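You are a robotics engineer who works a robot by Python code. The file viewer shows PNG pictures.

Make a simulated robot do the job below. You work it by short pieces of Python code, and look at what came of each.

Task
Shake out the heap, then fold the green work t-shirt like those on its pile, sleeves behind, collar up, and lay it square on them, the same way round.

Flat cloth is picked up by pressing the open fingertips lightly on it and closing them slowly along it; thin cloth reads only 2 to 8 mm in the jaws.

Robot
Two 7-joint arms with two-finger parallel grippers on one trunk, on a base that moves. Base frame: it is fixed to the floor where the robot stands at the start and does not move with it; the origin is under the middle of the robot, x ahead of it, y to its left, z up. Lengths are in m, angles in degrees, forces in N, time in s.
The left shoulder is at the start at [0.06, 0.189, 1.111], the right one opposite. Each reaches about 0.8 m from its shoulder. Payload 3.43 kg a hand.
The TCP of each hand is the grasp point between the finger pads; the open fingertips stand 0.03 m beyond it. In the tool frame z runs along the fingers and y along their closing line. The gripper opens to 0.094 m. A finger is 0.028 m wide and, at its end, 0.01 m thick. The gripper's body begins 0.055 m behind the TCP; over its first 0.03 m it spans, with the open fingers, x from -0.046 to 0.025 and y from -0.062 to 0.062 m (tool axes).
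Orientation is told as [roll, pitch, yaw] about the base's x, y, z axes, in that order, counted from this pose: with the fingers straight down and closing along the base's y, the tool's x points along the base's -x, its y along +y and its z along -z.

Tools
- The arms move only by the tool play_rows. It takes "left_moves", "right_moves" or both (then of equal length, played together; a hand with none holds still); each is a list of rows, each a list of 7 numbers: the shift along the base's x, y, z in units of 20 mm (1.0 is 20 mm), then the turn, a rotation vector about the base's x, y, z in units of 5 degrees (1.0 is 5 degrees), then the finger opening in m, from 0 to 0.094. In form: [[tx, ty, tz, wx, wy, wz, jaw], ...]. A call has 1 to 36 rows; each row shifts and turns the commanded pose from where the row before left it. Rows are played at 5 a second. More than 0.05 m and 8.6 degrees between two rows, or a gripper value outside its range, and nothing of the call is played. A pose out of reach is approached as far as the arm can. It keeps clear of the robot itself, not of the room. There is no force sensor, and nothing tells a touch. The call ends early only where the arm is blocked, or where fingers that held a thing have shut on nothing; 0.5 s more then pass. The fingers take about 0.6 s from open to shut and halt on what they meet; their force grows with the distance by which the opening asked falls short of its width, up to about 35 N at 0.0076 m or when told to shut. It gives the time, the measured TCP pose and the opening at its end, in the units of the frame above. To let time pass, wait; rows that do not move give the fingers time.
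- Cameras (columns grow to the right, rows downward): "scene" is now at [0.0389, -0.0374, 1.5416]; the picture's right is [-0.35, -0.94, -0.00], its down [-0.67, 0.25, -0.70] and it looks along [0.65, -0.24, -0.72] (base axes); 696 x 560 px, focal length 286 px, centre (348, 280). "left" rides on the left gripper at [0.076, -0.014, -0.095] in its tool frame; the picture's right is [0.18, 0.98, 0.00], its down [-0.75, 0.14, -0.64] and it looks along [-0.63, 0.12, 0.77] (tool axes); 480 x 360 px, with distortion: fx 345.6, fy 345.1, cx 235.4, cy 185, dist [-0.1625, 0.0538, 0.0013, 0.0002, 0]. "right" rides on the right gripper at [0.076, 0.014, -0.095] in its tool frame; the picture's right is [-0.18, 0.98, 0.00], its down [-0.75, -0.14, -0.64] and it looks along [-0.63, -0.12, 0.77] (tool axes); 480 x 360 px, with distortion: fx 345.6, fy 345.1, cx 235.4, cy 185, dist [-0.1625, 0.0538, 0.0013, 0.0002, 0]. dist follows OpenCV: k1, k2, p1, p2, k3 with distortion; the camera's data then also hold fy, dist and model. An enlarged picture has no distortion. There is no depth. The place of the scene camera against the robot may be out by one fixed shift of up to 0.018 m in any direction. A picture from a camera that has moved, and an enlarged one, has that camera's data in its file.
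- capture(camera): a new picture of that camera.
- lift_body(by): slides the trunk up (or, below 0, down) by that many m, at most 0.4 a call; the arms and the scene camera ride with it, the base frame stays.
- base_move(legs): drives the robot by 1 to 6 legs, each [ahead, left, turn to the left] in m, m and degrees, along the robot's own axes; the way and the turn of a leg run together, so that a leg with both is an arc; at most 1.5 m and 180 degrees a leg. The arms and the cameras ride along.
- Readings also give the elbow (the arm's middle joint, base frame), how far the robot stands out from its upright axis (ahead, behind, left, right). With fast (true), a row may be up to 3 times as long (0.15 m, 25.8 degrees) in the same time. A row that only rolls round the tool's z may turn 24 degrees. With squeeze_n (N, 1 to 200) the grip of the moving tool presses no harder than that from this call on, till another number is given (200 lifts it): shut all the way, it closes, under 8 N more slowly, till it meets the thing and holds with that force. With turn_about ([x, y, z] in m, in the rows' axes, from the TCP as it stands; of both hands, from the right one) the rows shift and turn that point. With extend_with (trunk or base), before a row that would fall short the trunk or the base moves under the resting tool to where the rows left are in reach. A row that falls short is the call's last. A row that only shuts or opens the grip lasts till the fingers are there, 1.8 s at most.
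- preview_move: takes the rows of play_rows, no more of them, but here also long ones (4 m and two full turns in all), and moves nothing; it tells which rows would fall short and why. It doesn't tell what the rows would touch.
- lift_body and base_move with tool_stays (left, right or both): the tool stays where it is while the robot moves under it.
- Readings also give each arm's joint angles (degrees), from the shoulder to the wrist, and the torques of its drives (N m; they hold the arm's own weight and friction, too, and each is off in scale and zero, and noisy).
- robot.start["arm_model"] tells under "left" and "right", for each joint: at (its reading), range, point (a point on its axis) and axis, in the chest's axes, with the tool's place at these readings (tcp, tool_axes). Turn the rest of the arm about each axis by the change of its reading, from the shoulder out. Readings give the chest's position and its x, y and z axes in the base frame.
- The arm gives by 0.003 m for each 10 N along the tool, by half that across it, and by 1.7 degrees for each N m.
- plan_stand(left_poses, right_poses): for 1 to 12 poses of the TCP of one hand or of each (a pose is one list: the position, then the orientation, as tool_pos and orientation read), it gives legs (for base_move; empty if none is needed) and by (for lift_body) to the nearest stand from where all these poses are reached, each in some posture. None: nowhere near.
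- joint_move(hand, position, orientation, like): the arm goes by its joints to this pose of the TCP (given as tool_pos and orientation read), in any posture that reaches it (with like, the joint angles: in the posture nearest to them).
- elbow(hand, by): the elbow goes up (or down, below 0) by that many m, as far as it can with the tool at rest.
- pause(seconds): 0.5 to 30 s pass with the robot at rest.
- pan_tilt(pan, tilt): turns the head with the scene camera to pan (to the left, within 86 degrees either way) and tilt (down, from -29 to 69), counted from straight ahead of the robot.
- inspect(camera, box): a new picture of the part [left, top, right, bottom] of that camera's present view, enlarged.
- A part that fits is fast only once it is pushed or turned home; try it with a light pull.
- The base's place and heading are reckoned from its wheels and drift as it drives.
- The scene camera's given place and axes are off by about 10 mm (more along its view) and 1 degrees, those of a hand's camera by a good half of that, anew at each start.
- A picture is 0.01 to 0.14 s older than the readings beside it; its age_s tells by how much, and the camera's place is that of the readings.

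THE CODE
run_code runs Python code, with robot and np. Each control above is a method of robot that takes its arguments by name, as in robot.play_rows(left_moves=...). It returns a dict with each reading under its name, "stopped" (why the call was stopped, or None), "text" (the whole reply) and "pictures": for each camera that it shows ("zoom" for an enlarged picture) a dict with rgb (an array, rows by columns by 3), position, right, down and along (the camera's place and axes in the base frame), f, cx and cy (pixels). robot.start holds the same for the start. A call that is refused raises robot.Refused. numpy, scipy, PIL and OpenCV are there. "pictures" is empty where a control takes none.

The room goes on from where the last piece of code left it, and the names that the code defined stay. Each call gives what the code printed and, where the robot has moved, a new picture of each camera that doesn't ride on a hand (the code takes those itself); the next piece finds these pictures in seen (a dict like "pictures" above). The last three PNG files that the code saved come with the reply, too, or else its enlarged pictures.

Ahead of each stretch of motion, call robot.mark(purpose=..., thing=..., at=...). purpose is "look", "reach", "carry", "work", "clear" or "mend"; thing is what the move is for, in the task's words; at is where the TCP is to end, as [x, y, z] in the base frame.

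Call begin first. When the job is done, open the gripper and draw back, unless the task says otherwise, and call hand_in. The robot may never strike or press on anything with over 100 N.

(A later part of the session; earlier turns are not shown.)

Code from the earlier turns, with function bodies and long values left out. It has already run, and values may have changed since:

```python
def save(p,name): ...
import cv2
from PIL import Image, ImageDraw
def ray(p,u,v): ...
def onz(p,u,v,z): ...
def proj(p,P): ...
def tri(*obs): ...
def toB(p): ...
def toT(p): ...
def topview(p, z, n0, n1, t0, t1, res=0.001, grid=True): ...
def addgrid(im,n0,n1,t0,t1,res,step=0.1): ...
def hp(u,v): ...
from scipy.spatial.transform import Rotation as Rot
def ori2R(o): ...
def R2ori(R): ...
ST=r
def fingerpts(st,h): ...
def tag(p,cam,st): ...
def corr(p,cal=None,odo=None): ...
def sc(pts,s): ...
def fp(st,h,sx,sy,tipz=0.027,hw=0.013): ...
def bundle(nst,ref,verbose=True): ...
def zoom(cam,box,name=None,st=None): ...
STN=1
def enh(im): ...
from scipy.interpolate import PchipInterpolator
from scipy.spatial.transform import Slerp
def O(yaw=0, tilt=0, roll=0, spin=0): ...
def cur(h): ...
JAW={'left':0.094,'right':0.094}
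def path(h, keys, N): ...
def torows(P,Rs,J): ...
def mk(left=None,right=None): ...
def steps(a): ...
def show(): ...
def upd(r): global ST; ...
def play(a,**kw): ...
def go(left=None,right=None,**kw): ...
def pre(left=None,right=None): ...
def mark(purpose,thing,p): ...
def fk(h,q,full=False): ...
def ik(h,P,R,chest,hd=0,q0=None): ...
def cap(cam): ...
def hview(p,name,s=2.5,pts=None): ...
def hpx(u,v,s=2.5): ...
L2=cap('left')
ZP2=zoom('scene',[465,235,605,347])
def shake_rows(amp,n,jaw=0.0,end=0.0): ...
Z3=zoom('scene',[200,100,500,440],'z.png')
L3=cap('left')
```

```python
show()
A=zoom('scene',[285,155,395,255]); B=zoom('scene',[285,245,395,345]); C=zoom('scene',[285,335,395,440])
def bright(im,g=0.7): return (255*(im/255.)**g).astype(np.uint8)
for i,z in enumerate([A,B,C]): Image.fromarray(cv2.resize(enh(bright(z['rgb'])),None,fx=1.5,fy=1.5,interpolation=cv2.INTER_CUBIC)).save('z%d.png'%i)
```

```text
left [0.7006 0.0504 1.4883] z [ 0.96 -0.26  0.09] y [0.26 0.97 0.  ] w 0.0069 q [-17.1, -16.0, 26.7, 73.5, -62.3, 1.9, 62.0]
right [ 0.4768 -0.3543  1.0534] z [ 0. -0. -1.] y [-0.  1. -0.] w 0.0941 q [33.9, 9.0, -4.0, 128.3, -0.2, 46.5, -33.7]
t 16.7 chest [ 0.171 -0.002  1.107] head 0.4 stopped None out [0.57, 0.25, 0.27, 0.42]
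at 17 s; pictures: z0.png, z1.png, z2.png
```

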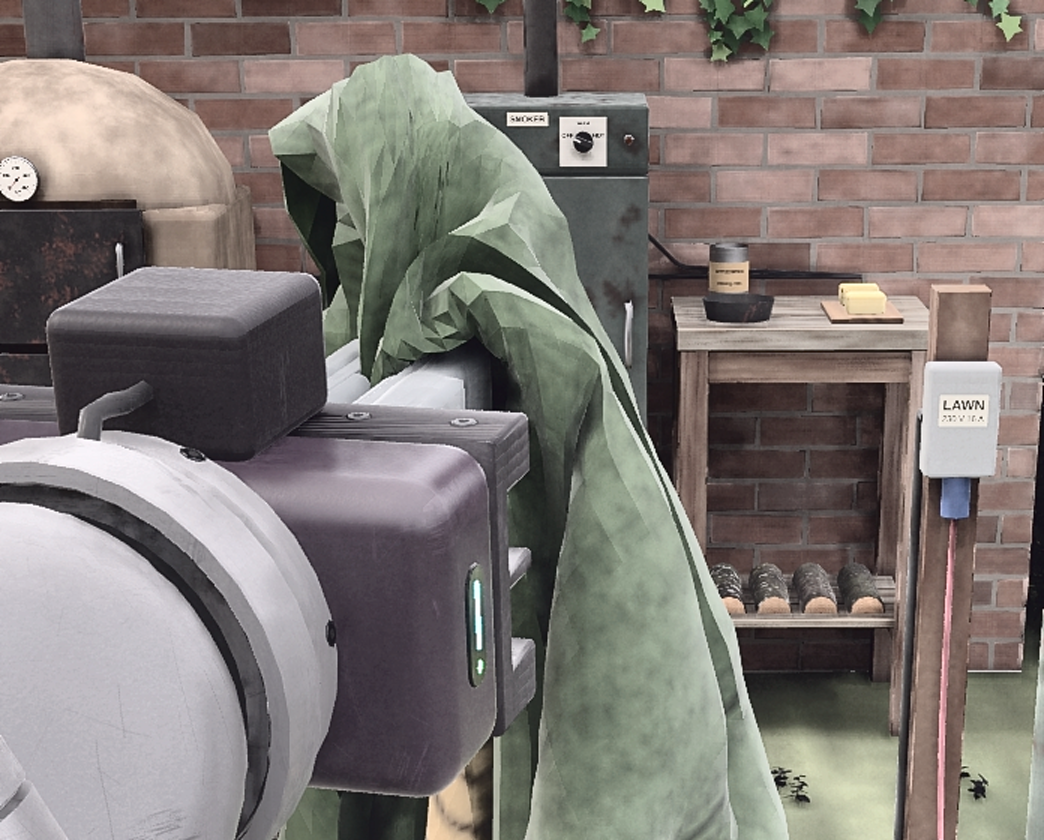

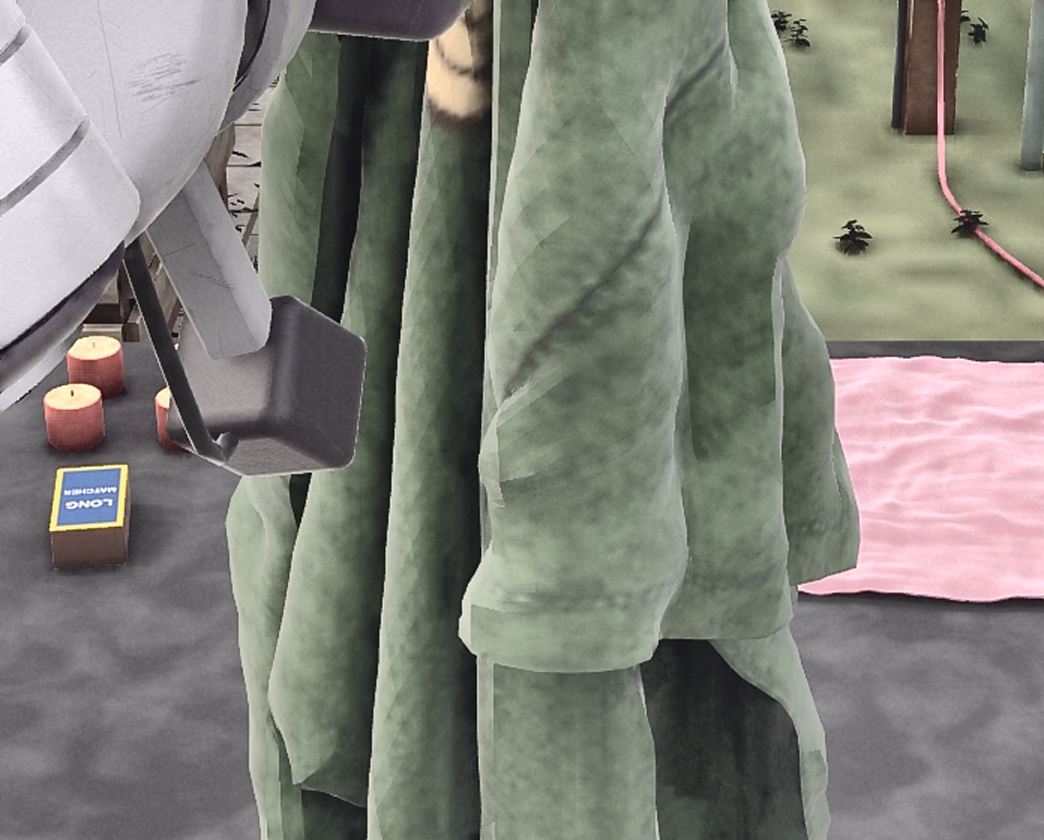

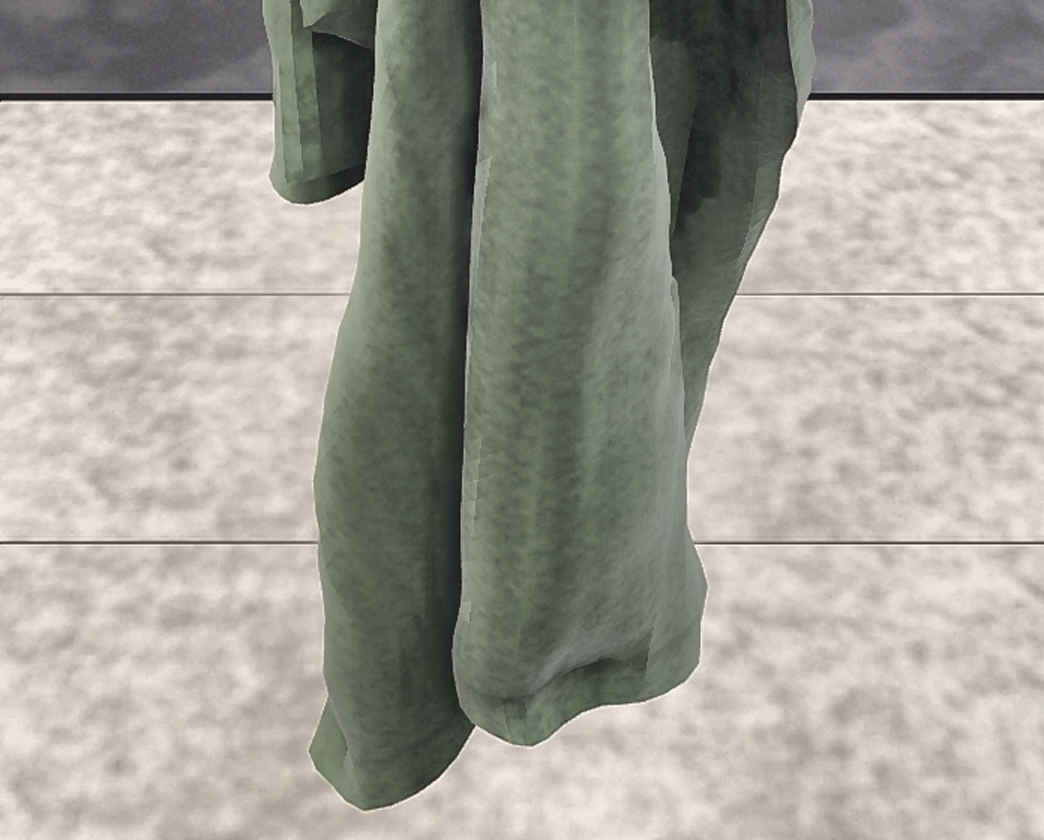

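```python
def onn(p,u,v,n):
    o,d=ray(p,u,v); o=toT(o);d=toT(d); return o+d*(n-o[0])/d[0]
for nm,z,u,v in [('seam top',B,725,40),('armpit',B,505,390),('cuff l',B,460,630),('cuff r',B,858,560),('cuff2',C,300,203),('hem',C,365,810),('hem2',C,700,665),('top',A,400,55)]:
    print(nm,np.round(onn(z,u/1.5,v/1.5,0.72),3))
ch=toT(ST['chest position'])
for h,P,R in [('left',(0.69,0.02,1.50),O(-60,90)),('right',(0.58,-0.17,1.29),O(45,90)),('right',(0.68,-0.04,1.30),O(45,90)),('right',(0.62,-0.05,1.58),O(45,90))]:
    q,e,a=ik(h,P,R,ch); print(P,np.round(q),round(e,1),round(a,1))
KL=[(12,(0.70,0.02,1.50),O(-55,90),0)]
KR=[(6,(0.54,-0.28,1.17),O(22,45),0.08),(13,(0.58,-0.17,1.28),O(45,90),0.07)]
pre(KL,KR)
```

```text
seam top [ 0.72  -0.016  1.414]
armpit [0.72  0.031 1.331]
cuff l [0.72  0.043 1.268]
cuff r [ 0.72  -0.05   1.287]
cuff2 [0.72  0.089 1.167]
hem [0.72  0.081 0.93 ]
hem2 [ 0.72  -0.021  0.994]
top [0.72  0.047 1.557]
(0.69, 0.02, 1.5) [  1.   7.  12.  58. -97. -62. 105.] 0.0 0.0
(0.58, -0.17, 1.29) [  21.  -18.    4.  133.  103.   55. -122.] 20.2 14.3
(0.68, -0.04, 1.3) [  -1.    4.    2.  118.  120.   53. -134.] 0.0 0.0
(0.62, -0.05, 1.58) [  1.  11. -26.  78.  67.  52. -55.] 0.0 0.0
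{'left_moves': (13, np.float64(0.005), np.float64(3.3)), 'right_moves': (13, np.float64(0.027), np.float64(8.3))}
right hand would fall short: row 8, 9, 10, 11, 12, 13 (row 8: joint 6 at its end (1 is at the shoulder); short by 0.014 m and 5.0 degrees; another posture of the arm reaches the last pose; with extend_with the robot looks for a place from which the rows are in reach)
at 17 s; pictures: scene
```

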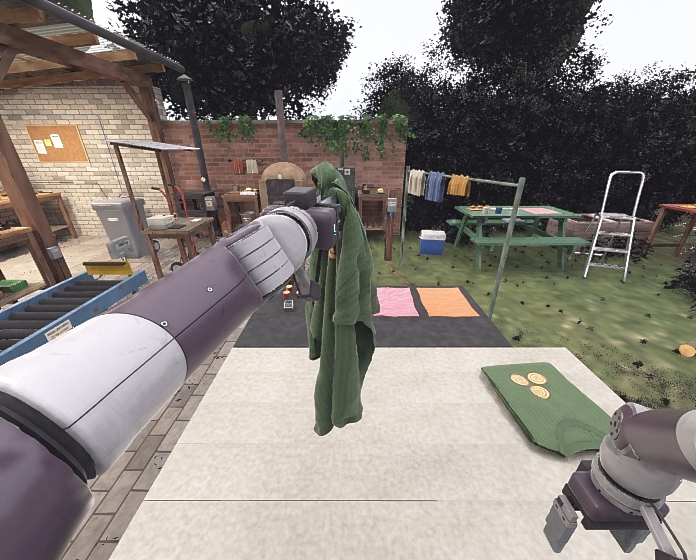

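```python
def chest(): return toT(ST['chest position']),ST['robot x, y, heading'][2]+23.5
def fkT(h,q):
    ch,hd=chest(); C=Rot.from_euler('z',hd,degrees=True).as_matrix(); p,R=fk(h,q); return ch+C@p,C@R
def iks(h,P,R,ch=None,hd=None):
    if ch is None: ch,hd=chest()
    out=[]
    for j5,j6 in[(0,30),(0,-40),(80,-40),(-80,-40),(80,30),(-80,30)]:
        q0=np.array(ST[h+'_joint angles'],float); q0[1:4]=[10,10,80]; q0[4]=j5;q0[5]=j6;q0[6]=-j5
        q,e,a=ik(h,P,R,ch,hd,q0)
        if e<1 and a<0.5 and not any(abs(q[4]-o[4])<25 and q[5]*o[5]>0 for o in out): out.append(q)
    return out
def jkeys(h,qs,N,Pend,Rend,jaw,k0=0):
    q0=np.array(ST[h+'_joint angles']); p0,R0=cur(h); pa,Ra=fkT(h,q0); pb,Rb=fkT(h,qs[-1])
    dp0=p0-pa; dr0=Rot.from_matrix(R0@Ra.T).as_rotvec(); dp1=np.array(Pend)-pb; dr1=Rot.from_matrix(Rend@Rb.T).as_rotvec()
    Q=np.array([q0]+list(qs)); f=PchipInterpolator(np.linspace(0,1,len(Q)),Q) if len(Q)>2 else (lambda s:Q[0]+(Q[1]-Q[0])*s)
    keys=[]
    for i in range(1,N+1):
        s=i/N; p,R=fkT(h,f(s)); keys.append((k0+i,p+dp0*(1-s)+dp1*s,Rot.from_rotvec(dr0*(1-s)+dr1*s).as_matrix()@R,JAW[h]+(jaw-JAW[h])*s))
    return keys
Pr,Rr=(0.60,-0.12,1.39),O(45,90)
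for q in iks('right',Pr,Rr): print(np.round(q))
for q in iks('right',(0.70,-0.02,1.40),Rr): print('grasp',np.round(q))
for q in iks('left',(0.70,0.02,1.50),O(-55,90)): print('L',np.round(q))
```

```text
[ 19. -15.   5. 114. -83. -65.  74.]
grasp [ -4. -18.  44.  68.  95.  41. -96.]
grasp [ -4.   2.   2.  97. -77. -42.  72.]
L [ -1.  17. -12.  74.  82.  55. -77.]
L [ -1.  13.  -4.  70. -98. -56. 104.]
at 17 s; pictures: none, as the robot has not moved
```

```python
qr=iks('right',Pr,Rr)[0]
qm=np.array([30,-4,6,118,-12,-15,0.])
KR=jkeys('right',[qm,qr],16,Pr,Rr,0.07)
KL=[(16,(0.70,0.02,1.50),O(-50,90),0)]
pre(KL,KR)
for k in KR: print(np.round(k[1],3),np.round(k[2][:,2],2),np.round(k[2][:,1],2))
```

```text
{'left_moves': (16, np.float64(0.002), np.float64(2.2)), 'right_moves': (16, np.float64(0.052), np.float64(13.9))}
every row is in reach
[ 0.506 -0.373  1.063] [ 0.14 -0.1  -0.98] [ 0.03  0.99 -0.1 ]
[ 0.534 -0.39   1.078] [ 0.28 -0.19 -0.94] [ 0.09  0.98 -0.17]
[ 0.56  -0.405  1.099] [ 0.4  -0.28 -0.87] [ 0.15  0.96 -0.23]
[ 0.584 -0.416  1.124] [ 0.52 -0.35 -0.78] [ 0.22  0.94 -0.27]
[ 0.606 -0.424  1.154] [ 0.62 -0.4  -0.67] [ 0.29  0.92 -0.28]
[ 0.625 -0.426  1.187] [ 0.72 -0.43 -0.55] [ 0.34  0.9  -0.26]
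[ 0.641 -0.424  1.224] [ 0.8  -0.44 -0.41] [ 0.38  0.9  -0.23]
[ 0.652 -0.417  1.264] [ 0.86 -0.43 -0.26] [ 0.39  0.9  -0.18]
[ 0.661 -0.402  1.305] [ 0.91 -0.39 -0.12] [ 0.37  0.92 -0.13]
[ 0.667 -0.379  1.342] [ 0.95 -0.31  0.02] [ 0.31  0.95 -0.09]
[ 0.669 -0.346  1.375] [ 0.97 -0.18  0.13] [ 0.19  0.98 -0.07]
[ 0.668 -0.304  1.401] [ 0.98 -0.02  0.21] [ 0.03  1.   -0.07]
[ 0.661 -0.257  1.416] [0.96 0.17 0.24] [-0.16  0.98 -0.08]
[ 0.647 -0.207  1.419] [0.9  0.37 0.21] [-0.36  0.93 -0.09]
[ 0.627 -0.16   1.41 ] [0.82 0.56 0.13] [-0.55  0.83 -0.06]
[ 0.6  -0.12  1.39] [0.71 0.71 0.  ] [-0.71  0.71 -0.  ]
at 17 s; pictures: scene
```

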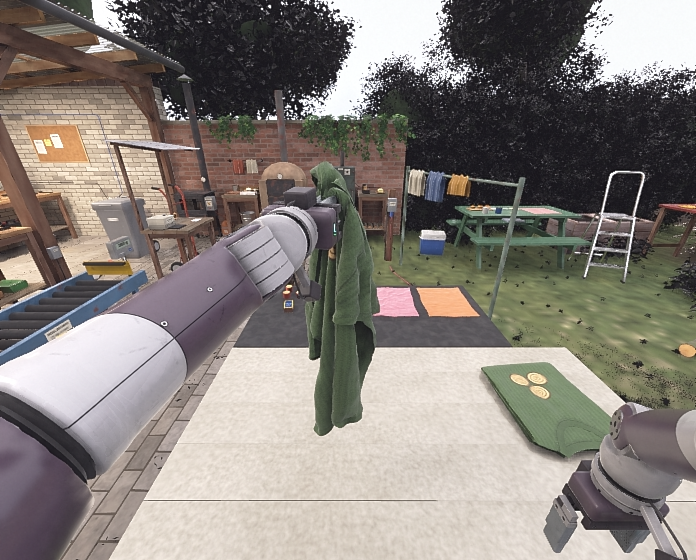

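```python
def mk(left=None,right=None,vmax=0.047,wmax=8.2):
    N=max(k[-1][0] for k in(left,right) if k); tr={}
    for h,k in(('left',left),('right',right)):
        if k: tr[h]=path(h,k,N)
    # slow down only where a row would be too long
    c=np.ones(N)
    for P,Rs,J in tr.values():
        d=np.linalg.norm(np.diff(P,axis=0),axis=1)/vmax
        w=np.array([np.linalg.norm(Rot.from_matrix(Rs[i+1]@Rs[i].T).as_rotvec(degrees=True)) for i in range(N)])/wmax
        c=np.maximum(c,np.maximum(d,w))
    if c.max()>1:
        s=np.r_[0,np.cumsum(c)]; M=int(np.ceil(s[-1]-1e-9)); t=np.interp(np.linspace(0,s[-1],M+1),s,np.arange(N+1))
        tr={h:(np.array([np.interp(t,np.arange(N+1),P[:,i]) for i in range(3)]).T,Slerp(np.arange(N+1),Rot.from_matrix(Rs))(t).as_matrix(),np.interp(t,np.arange(N+1),J)) for h,(P,Rs,J) in tr.items()}
    return {h+'_moves':torows(*v) for h,v in tr.items()}
KR=[(9,(0.60,-0.33,1.27),O(-10,80),0.08),(16,Pr,Rr,0.07)]
a=mk(KL,KR); print(steps(a)); t=robot.preview_move(**a)['text']; print(t)
if t.startswith('every'):
    mark('reach','shoulder of the t-shirt',(0.70,-0.02,1.40))
    play(a); show()
    R4=cap('right'); R4['rgb']=bright(R4['rgb'],0.8); hview(R4,'r.png')
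    Z4=zoom('scene',[270,160,440,350]); Image.fromarray(cv2.resize(enh(bright(Z4['rgb'])),None,fx=1.8,fy=1.8,interpolation=cv2.INTER_CUBIC)).save('z.png')
```

```text
{'left_moves': (17, np.float64(0.002), np.float64(2.2)), 'right_moves': (17, np.float64(0.044), np.float64(8.1))}
right hand would fall short: row 14, 15, 16, 17 (row 14: joint 3, 6 at its end (1 is at the shoulder); short by 0.014 m and 3.0 degrees; another posture of the arm reaches the last pose; with extend_with the robot looks for a place from which the rows are in reach)
at 17 s; pictures: scene
```

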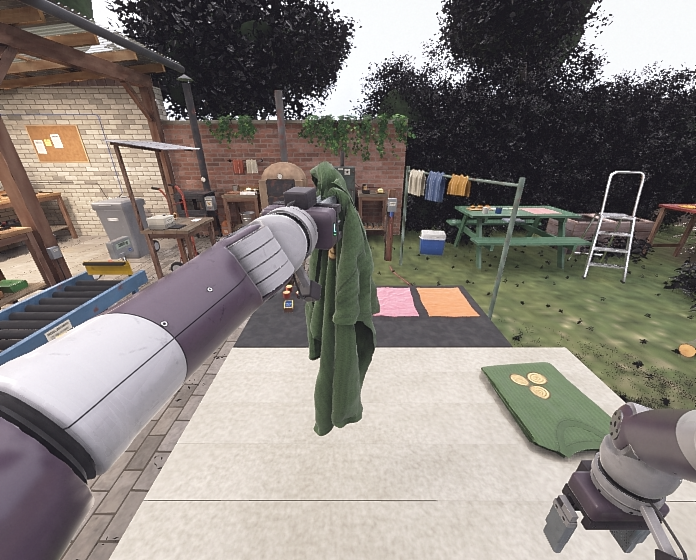

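```python
KR=jkeys('right',[np.array([27,-7,6,120,-10,-15,0.]),qr],16,Pr,Rr,0.07)
a=mk(KL,KR); print(steps(a)); t=robot.preview_move(**a)['text']; print(t)
if t.startswith('every'):
    mark('reach','shoulder of the t-shirt',(0.70,-0.02,1.40))
    play(a); show()
    R4=cap('right'); R4['rgb']=bright(R4['rgb'],0.8); hview(R4,'r.png')
    Z4=zoom('scene',[270,160,440,350]); Image.fromarray(cv2.resize(enh(bright(Z4['rgb'])),None,fx=1.8,fy=1.8,interpolation=cv2.INTER_CUBIC)).save('z.png')
```

```text
{'left_moves': (21, np.float64(0.002), np.float64(1.8)), 'right_moves': (21, np.float64(0.037), np.float64(8.0))}
every row is in reach
left [0.6998 0.02   1.5009] z [ 0.64 -0.77  0.  ] y [ 0.77  0.64 -0.  ] w 0.0067 q [-2.0, 13.1, -10.7, 77.5, -98.6, -48.9, 103.4]
right [ 0.5996 -0.1192  1.3907] z [0.71 0.7  0.  ] y [-0.7   0.71  0.  ] w 0.0699 q [18.5, -8.7, -8.3, 121.7, -82.5, -63.9, 73.6]
t 22.2 chest [ 1.710e-01 -1.000e-03  1.107e+00] head 0.4 stopped None out [0.56, 0.25, 0.26, 0.32]
at 23 s; pictures: scene, r.png, z.png
```

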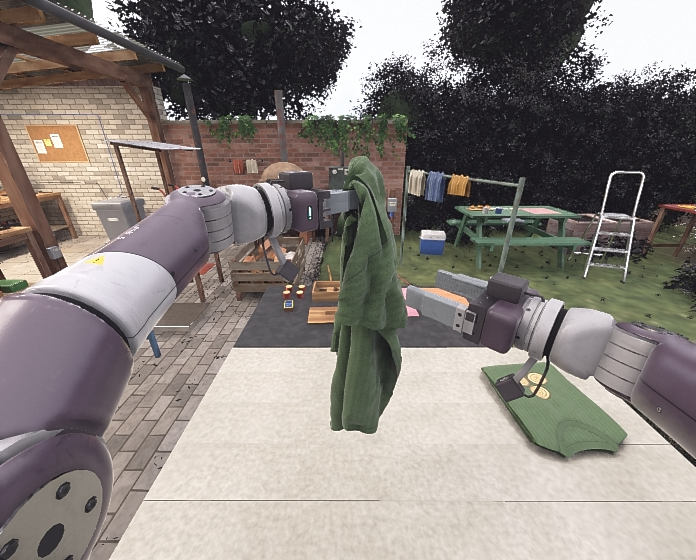

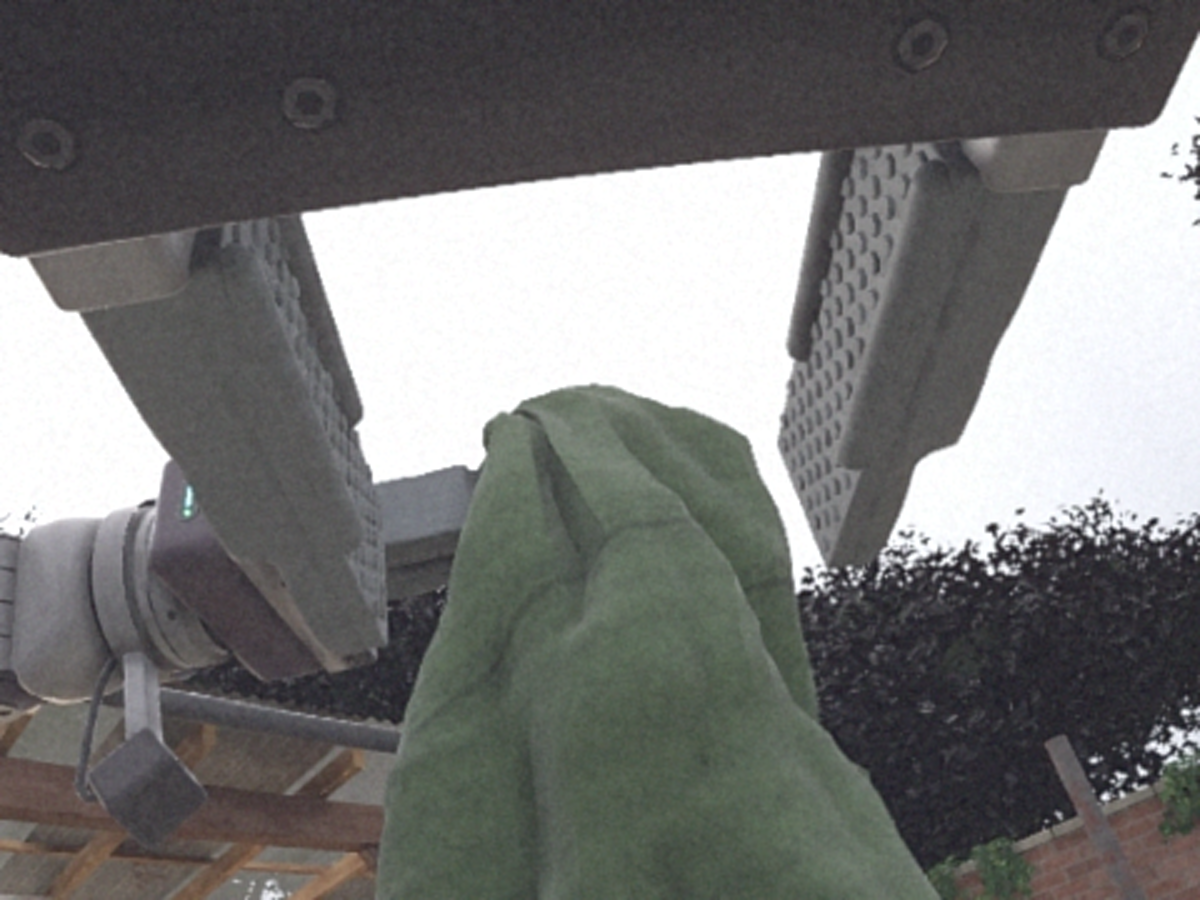

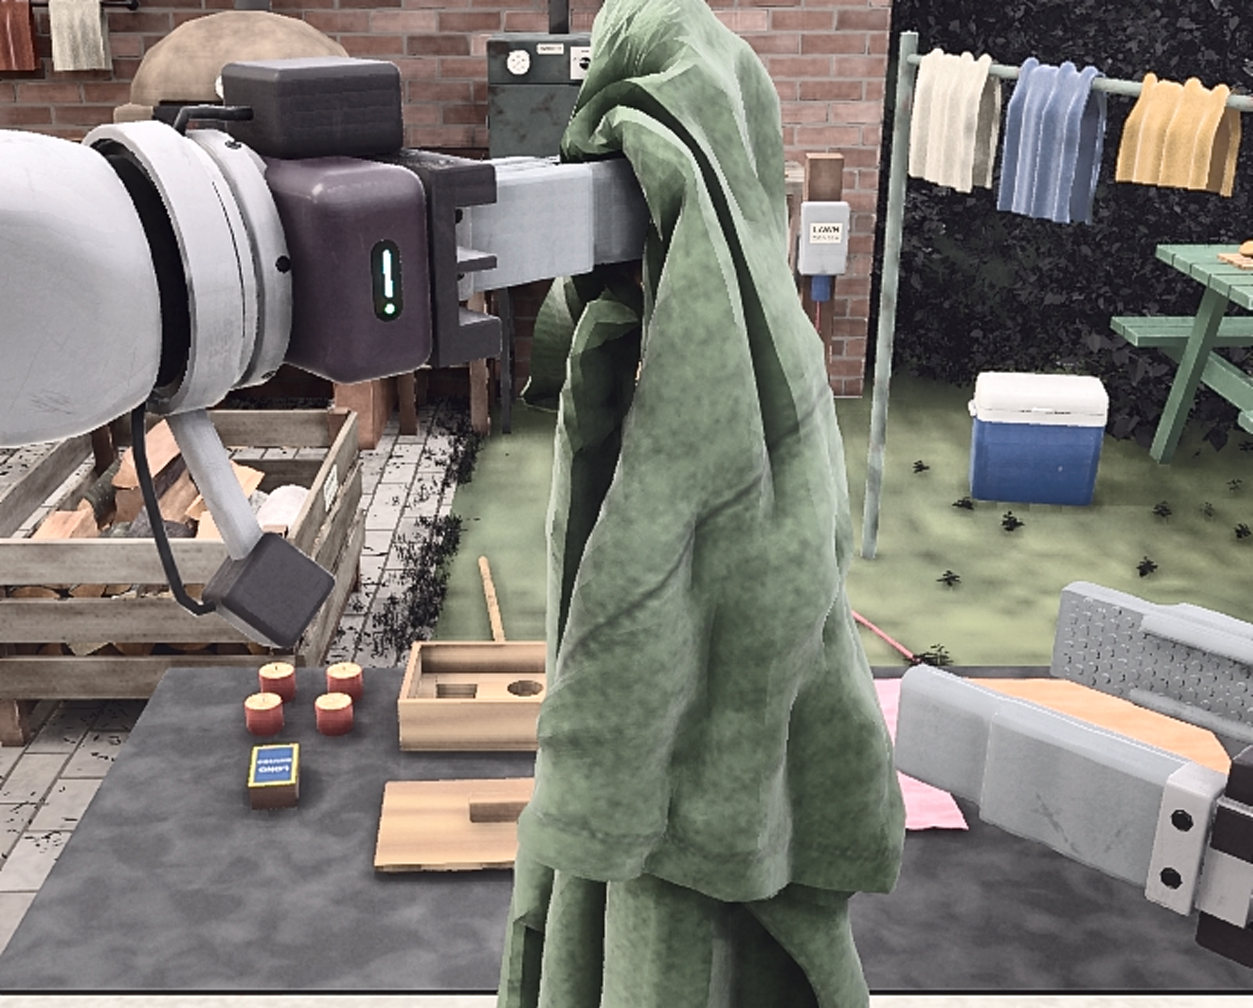

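```python
show()
R4=cap('right'); Z4=zoom('scene',[270,160,440,350])
for nm,(u,v),(a_,b_) in [('fold',(775,452),(600,545)),('ridge',(828,397),(675,520)),('seam mid',(697,520),(510,640)),('seam low',(560,660),(410,730)),('seam f',(758,483),(575,575))]:
    X,e=tri((Z4,u/1.8,v/1.8),(R4,*hpx(a_,b_))); print(nm,np.round(toT(X),3),np.round(e,4))
z=zoom('right',[130,10,340,210]); Image.fromarray(cv2.resize(enh(bright(z['rgb'])),None,fx=2.5,fy=2.5,interpolation=cv2.INTER_CUBIC)).save('z0.png'); ZR4=z
z=zoom('scene',[325,150,415,260]); Image.fromarray(cv2.resize(enh(bright(z['rgb'])),None,fx=1.8,fy=1.8,interpolation=cv2.INTER_CUBIC)).save('z1.png'); ZS4=z
L4=cap('left'); L4['rgb']=bright(L4['rgb'],0.6); hview(L4,'l.png')
```

```text
left [0.6998 0.02   1.5009] z [ 0.64 -0.77  0.  ] y [ 0.77  0.64 -0.  ] w 0.0067 q [-2.0, 13.1, -10.7, 77.5, -98.6, -48.9, 103.4]
right [ 0.5996 -0.1192  1.3907] z [0.71 0.7  0.  ] y [-0.7   0.71  0.  ] w 0.0699 q [18.5, -8.7, -8.3, 121.7, -82.5, -63.9, 73.6]
t 22.2 chest [ 1.710e-01 -1.000e-03  1.107e+00] head 0.4 stopped None out [0.56, 0.25, 0.26, 0.32]
fold [ 0.679 -0.046  1.438] [0.0033 0.0033]
ridge [ 0.699 -0.061  1.447] [0.0001 0.0001]
seam mid [ 0.666 -0.021  1.42 ] [0.0016 0.0016]
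seam low [0.646 0.013 1.394] [0.0137 0.0137]
seam f [ 0.674 -0.04   1.43 ] [0.003 0.003]
at 23 s; pictures: z0.png, z1.png, l.png
```

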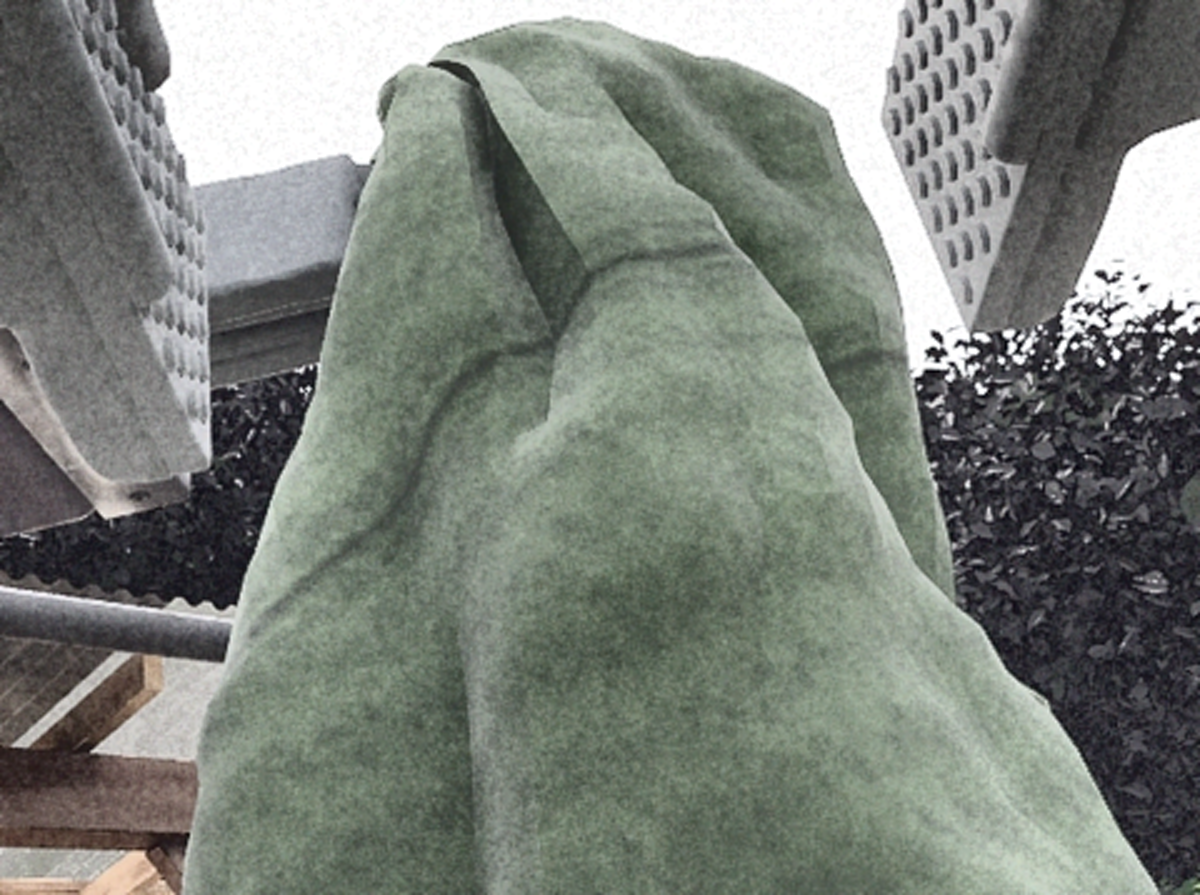

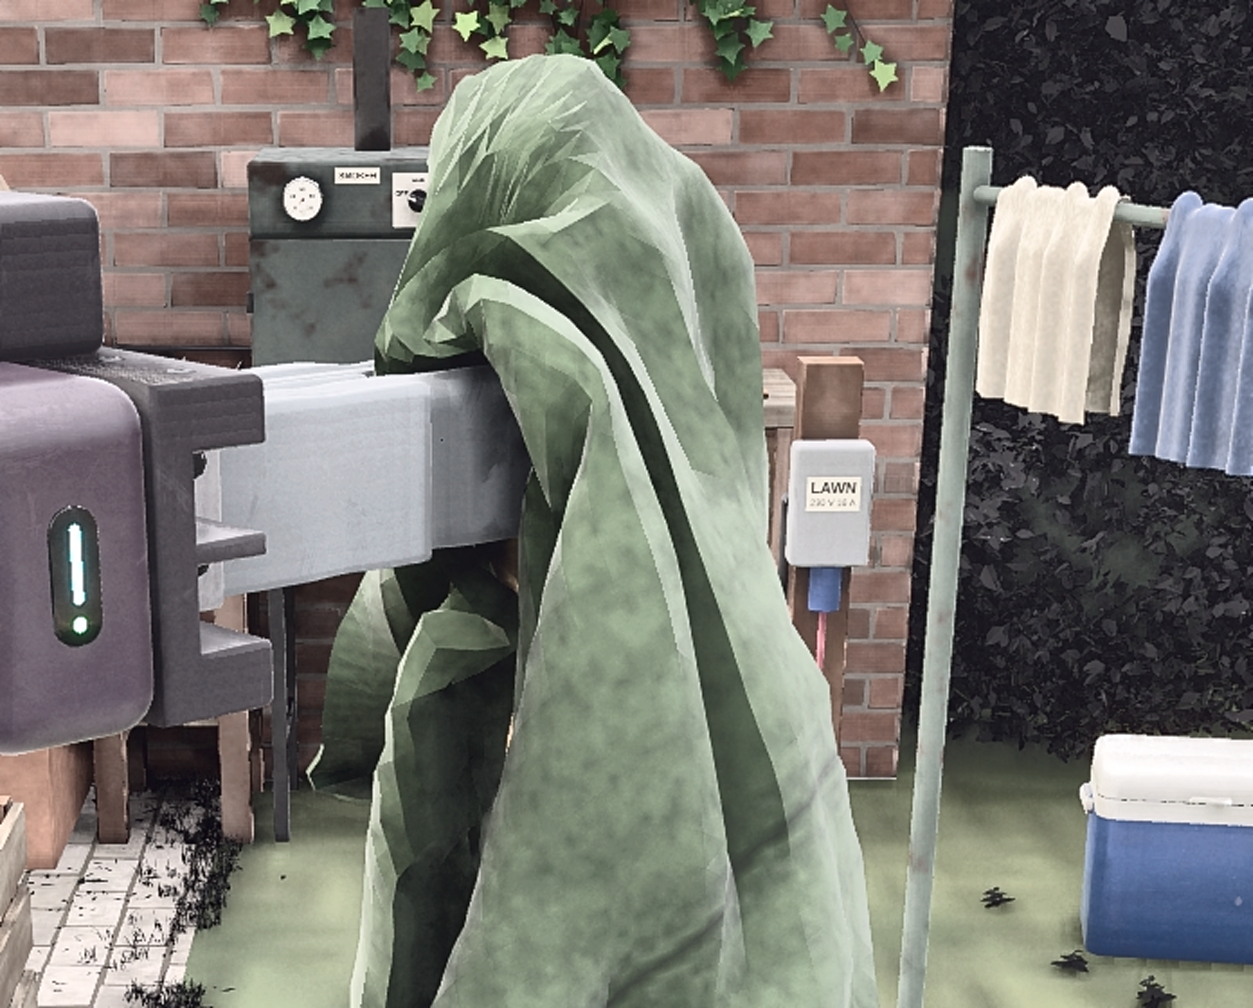

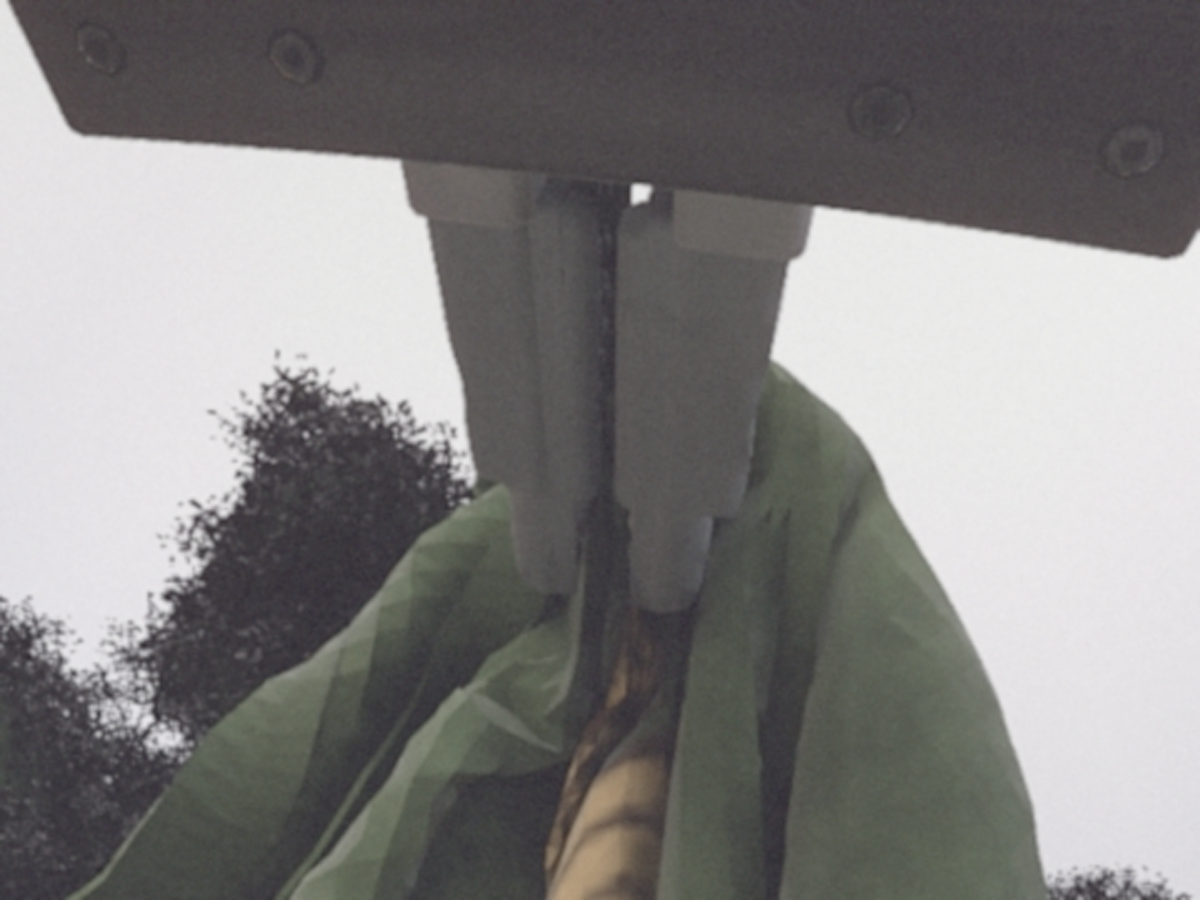

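```python
mark('reach','shoulder of the t-shirt',(0.70,-0.058,1.44))
go(right=[(5,(0.673,-0.108,1.44),O(60,85),0.056)])
show()
R5=cap('right'); R5['rgb']=bright(R5['rgb'],0.8); hview(R5,'r.png',pts=[(0.699,-0.061,1.447),(0.679,-0.046,1.438)])
z=zoom('scene',[335,190,435,280]); Image.fromarray(cv2.resize(enh(bright(z['rgb'])),None,fx=1.5,fy=1.5,interpolation=cv2.INTER_CUBIC)).save('z1.png')
```

```text
left [0.6999 0.0197 1.5004] z [ 0.64 -0.77  0.  ] y [ 0.77  0.64 -0.  ] w 0.0067 q [-2.0, 12.8, -10.6, 77.8, -98.5, -48.9, 103.2]
right [ 0.6734 -0.108   1.4408] z [ 0.49  0.86 -0.09] y [-0.87  0.5  -0.  ] w 0.0559 q [15.9, 15.4, -13.4, 86.1, -95.8, -76.1, 92.9]
t 24.2 chest [ 1.720e-01 -1.000e-03  1.107e+00] head 0.4 stopped None out [0.56, 0.25, 0.26, 0.34]
at 26 s; pictures: scene, r.png, z1.png
```

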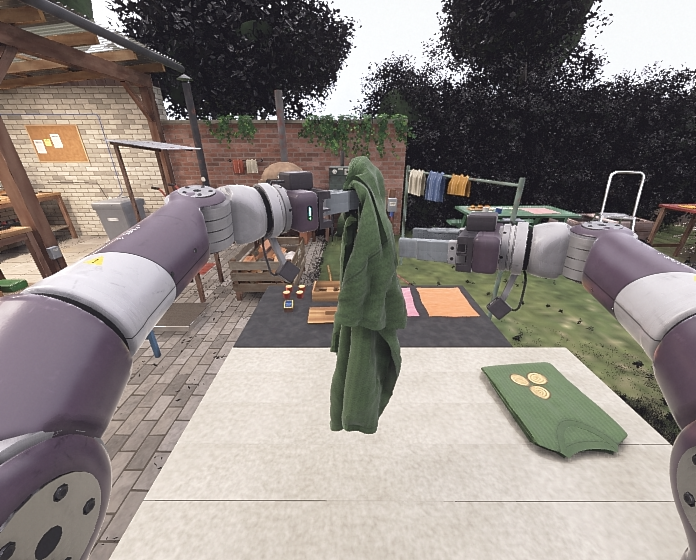

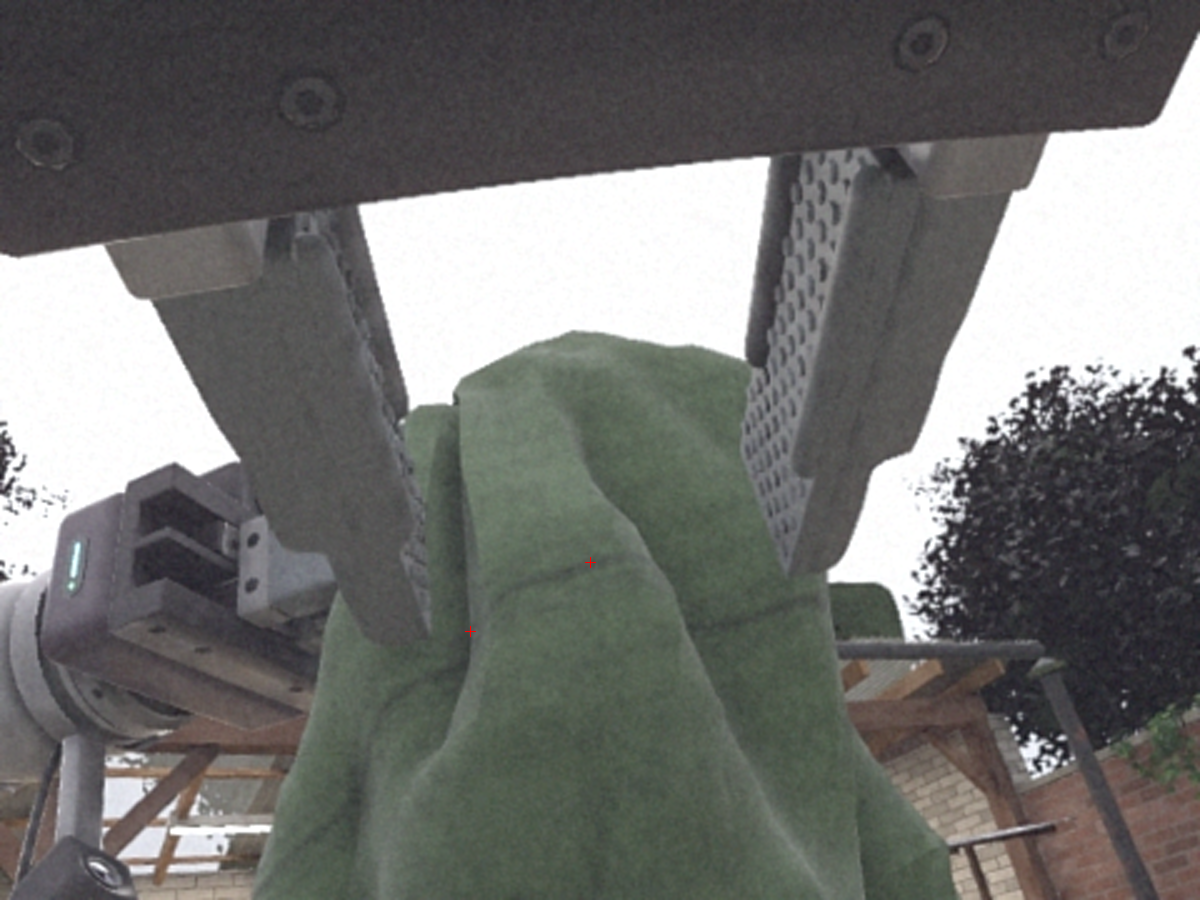

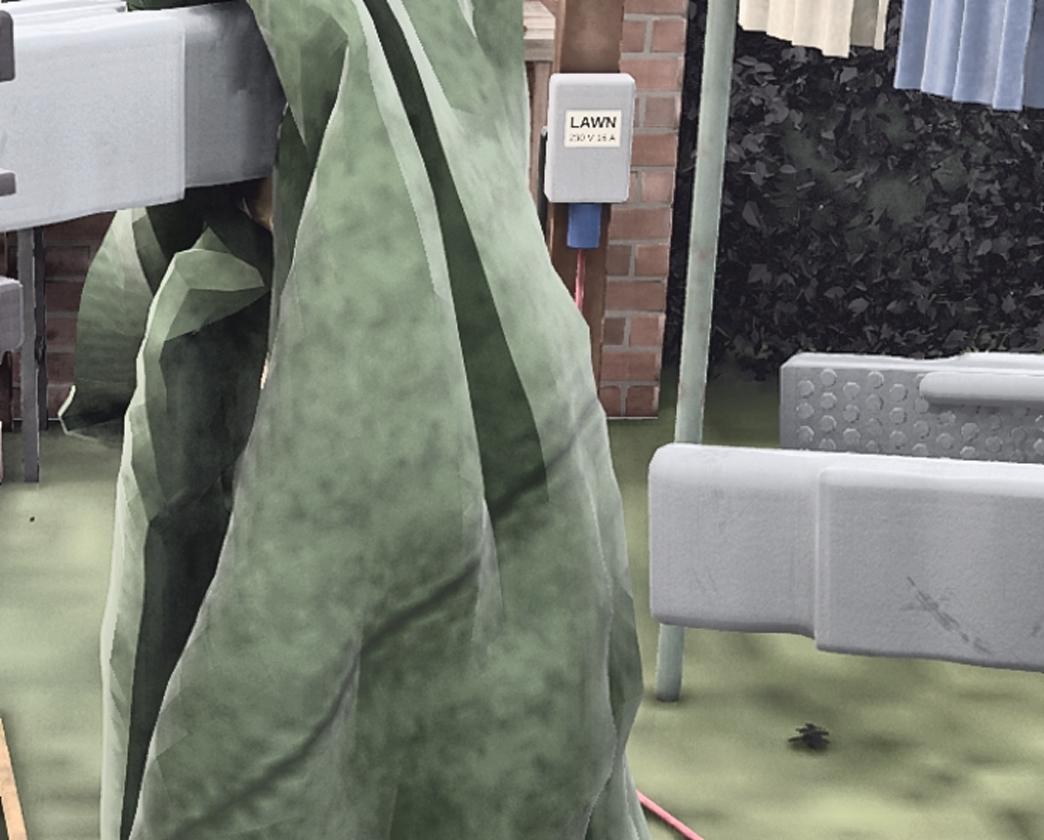

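```python
go(right=[(4,(0.703,-0.060,1.438),O(60,85),0.056)])
go(right=[(3,None,None,0.0)])
show()
R6=cap('right'); R6['rgb']=bright(R6['rgb'],0.8); hview(R6,'r.png')
z=zoom('scene',[335,190,435,280]); Image.fromarray(cv2.resize(enh(bright(z['rgb'])),None,fx=1.5,fy=1.5,interpolation=cv2.INTER_CUBIC)).save('z1.png')
```

```text
left [0.6999 0.02   1.5004] z [ 0.64 -0.76  0.  ] y [ 0.76  0.64 -0.  ] w 0.0067 q [-2.0, 12.8, -10.6, 77.7, -98.5, -48.9, 103.2]
right [ 0.7031 -0.0598  1.4374] z [ 0.49  0.87 -0.09] y [-0.87  0.49  0.  ] w 0.009 q [7.5, 19.1, -13.0, 81.6, -96.4, -68.0, 94.5]
t 38.4 chest [ 1.720e-01 -1.000e-03  1.107e+00] head 0.4 stopped None out [0.56, 0.25, 0.26, 0.29]
at 39 s; pictures: scene, r.png, z1.png
```

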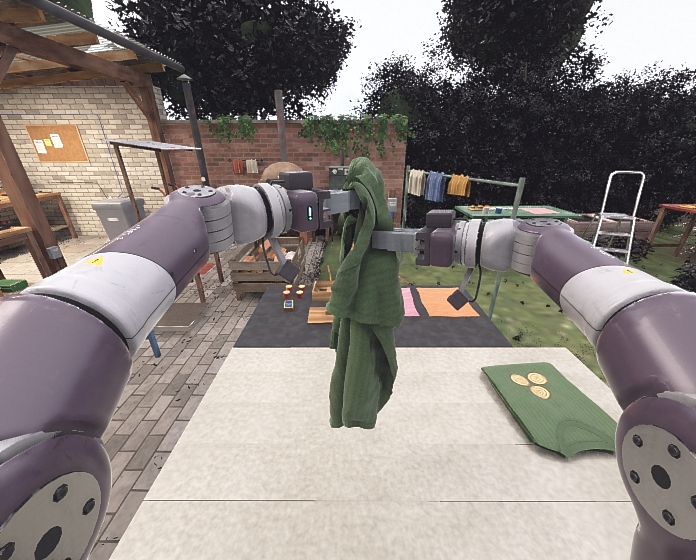

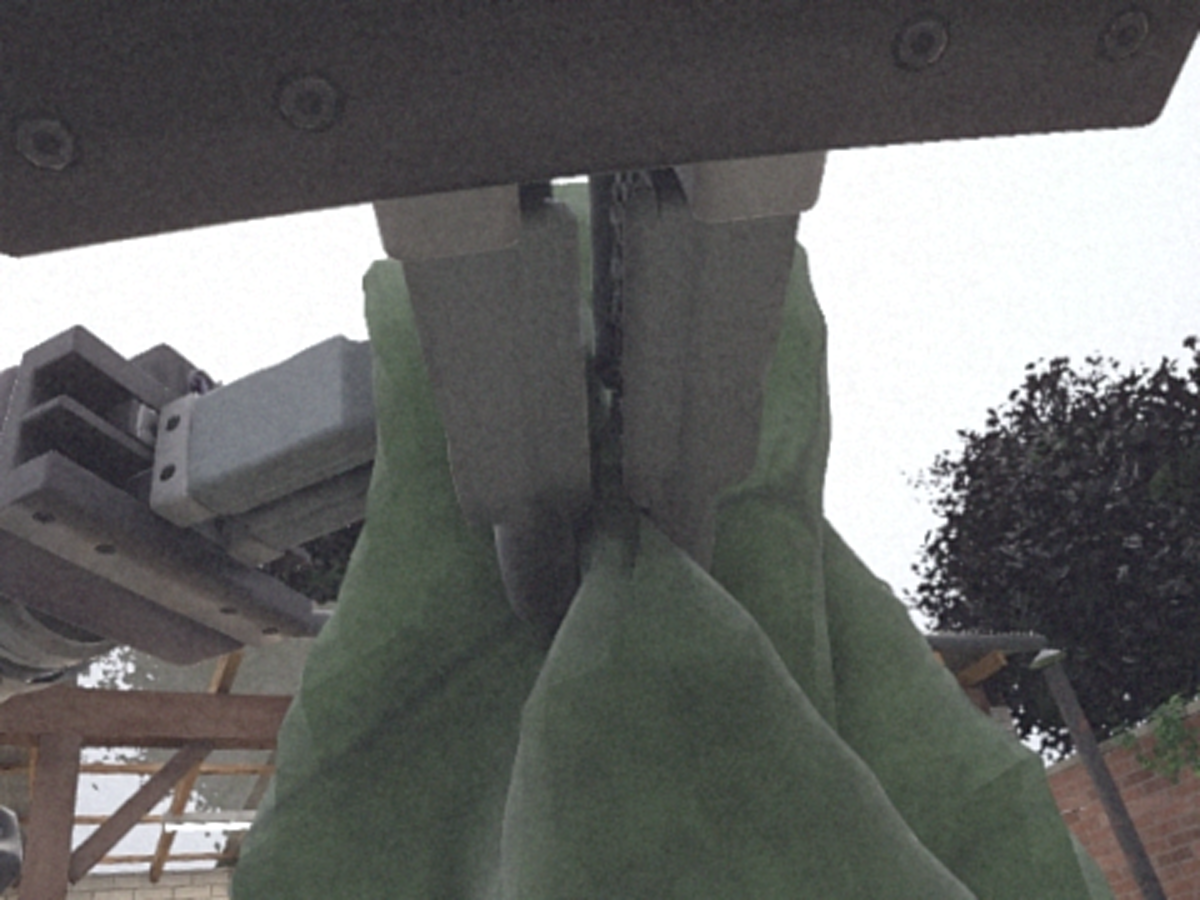

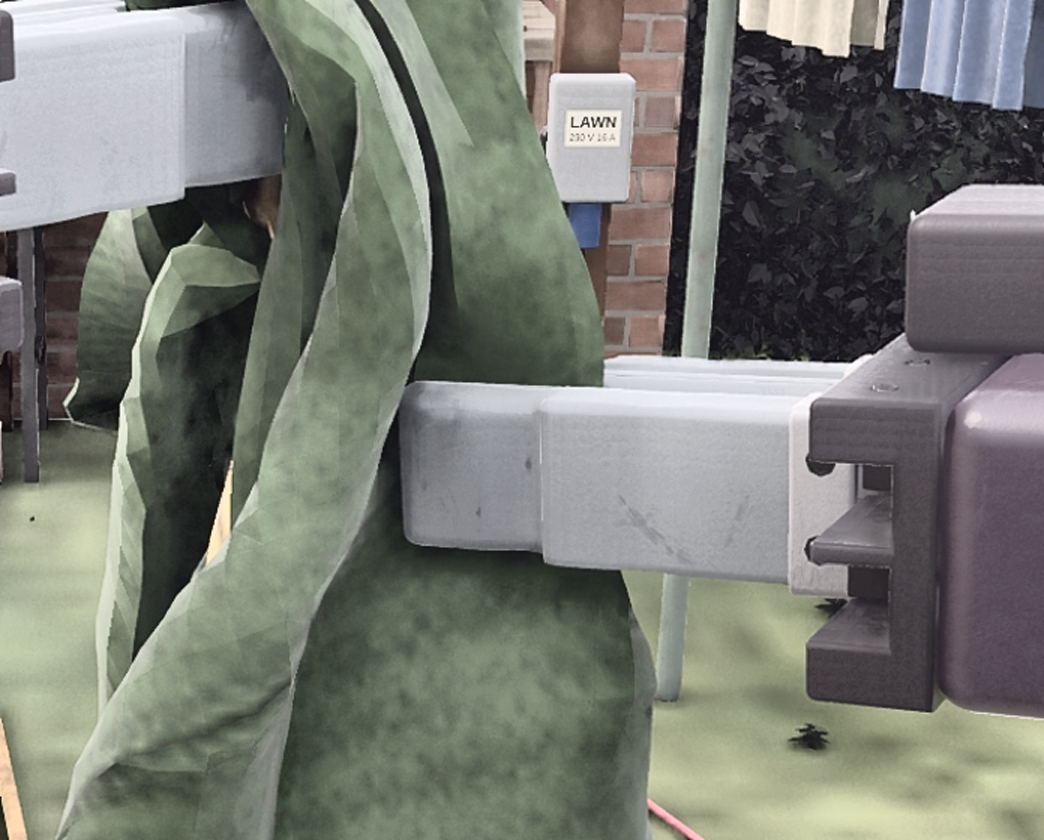

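```python
ch,hd=chest()
for P,R in [((0.72,-0.08,1.62),O(30,90,0,90)),((0.72,-0.08,1.62),O(30,80,0,90)),((0.70,-0.22,1.55),O(0,90,0,90)),((0.72,-0.08,1.62),O(45,80,0,60))]:
    q,e,a=ik('right',P,R,ch,hd); print(np.round(q),round(e,1),[np.round(x) for x in iks('right',P,R)])
for P,R in [((0.62,0.12,1.2),O(-50,80)),((0.70,-0.02,1.18),O(-50,80))]:
    q,e,a=ik('left',P,R,ch,hd); print(np.round(q),round(e,1),[np.round(x) for x in iks('left',P,R)])
KL=[(2,None,None,0.06),(6,(0.64,0.11,1.47),O(-50,85),0.07),(16,(0.62,0.12,1.22),O(-50,80),0.07)]
KR=[(3,None,None,0),(7,(0.705,-0.075,1.50),O(55,85,0,20),0),(16,(0.72,-0.08,1.62),O(35,82,0,85),0)]
pre(KL,KR)
```

```text
[  -1.   31.  -12.   20. -145.  -56.   69.] 2.5 []
[  -2.   30.  -12.   20. -149.  -61.   72.] 16.7 []
[   7.    7.  -19.   82. -160.  -21.   71.] 0.0 [array([   7.,   -6.,    9.,   67.,   19.,   22., -108.]), array([   7.,   -1.,   -2.,   74., -160.,  -21.,   71.])]
[   5.   33.  -12.   20. -128.  -65.   89.] 24.0 []
[ 18.  -4.  19. 121. -81. -68.  43.] 0.0 [array([ 18.,  -2.,  16., 123., -81., -68.,  43.])]
[-10.   8.  23. 105. -58. -50.  37.] 0.0 [array([  -9.,  -18.,   70.,   70.,  111.,   44., -126.]), array([-10.,  11.,  17., 109., -57., -50.,  36.])]
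{'left_moves': (16, np.float64(0.038), np.float64(1.3)), 'right_moves': (16, np.float64(0.021), np.float64(7.3))}
right hand would fall short: row 12, 13, 14, 15, 16 (row 12: the arm is stretched; short by 0.007 m and 4.0 degrees; the last pose is in reach with the trunk moved by 0.1 m; with extend_with the robot looks for a place from which the rows are in reach)
at 39 s; pictures: scene
```

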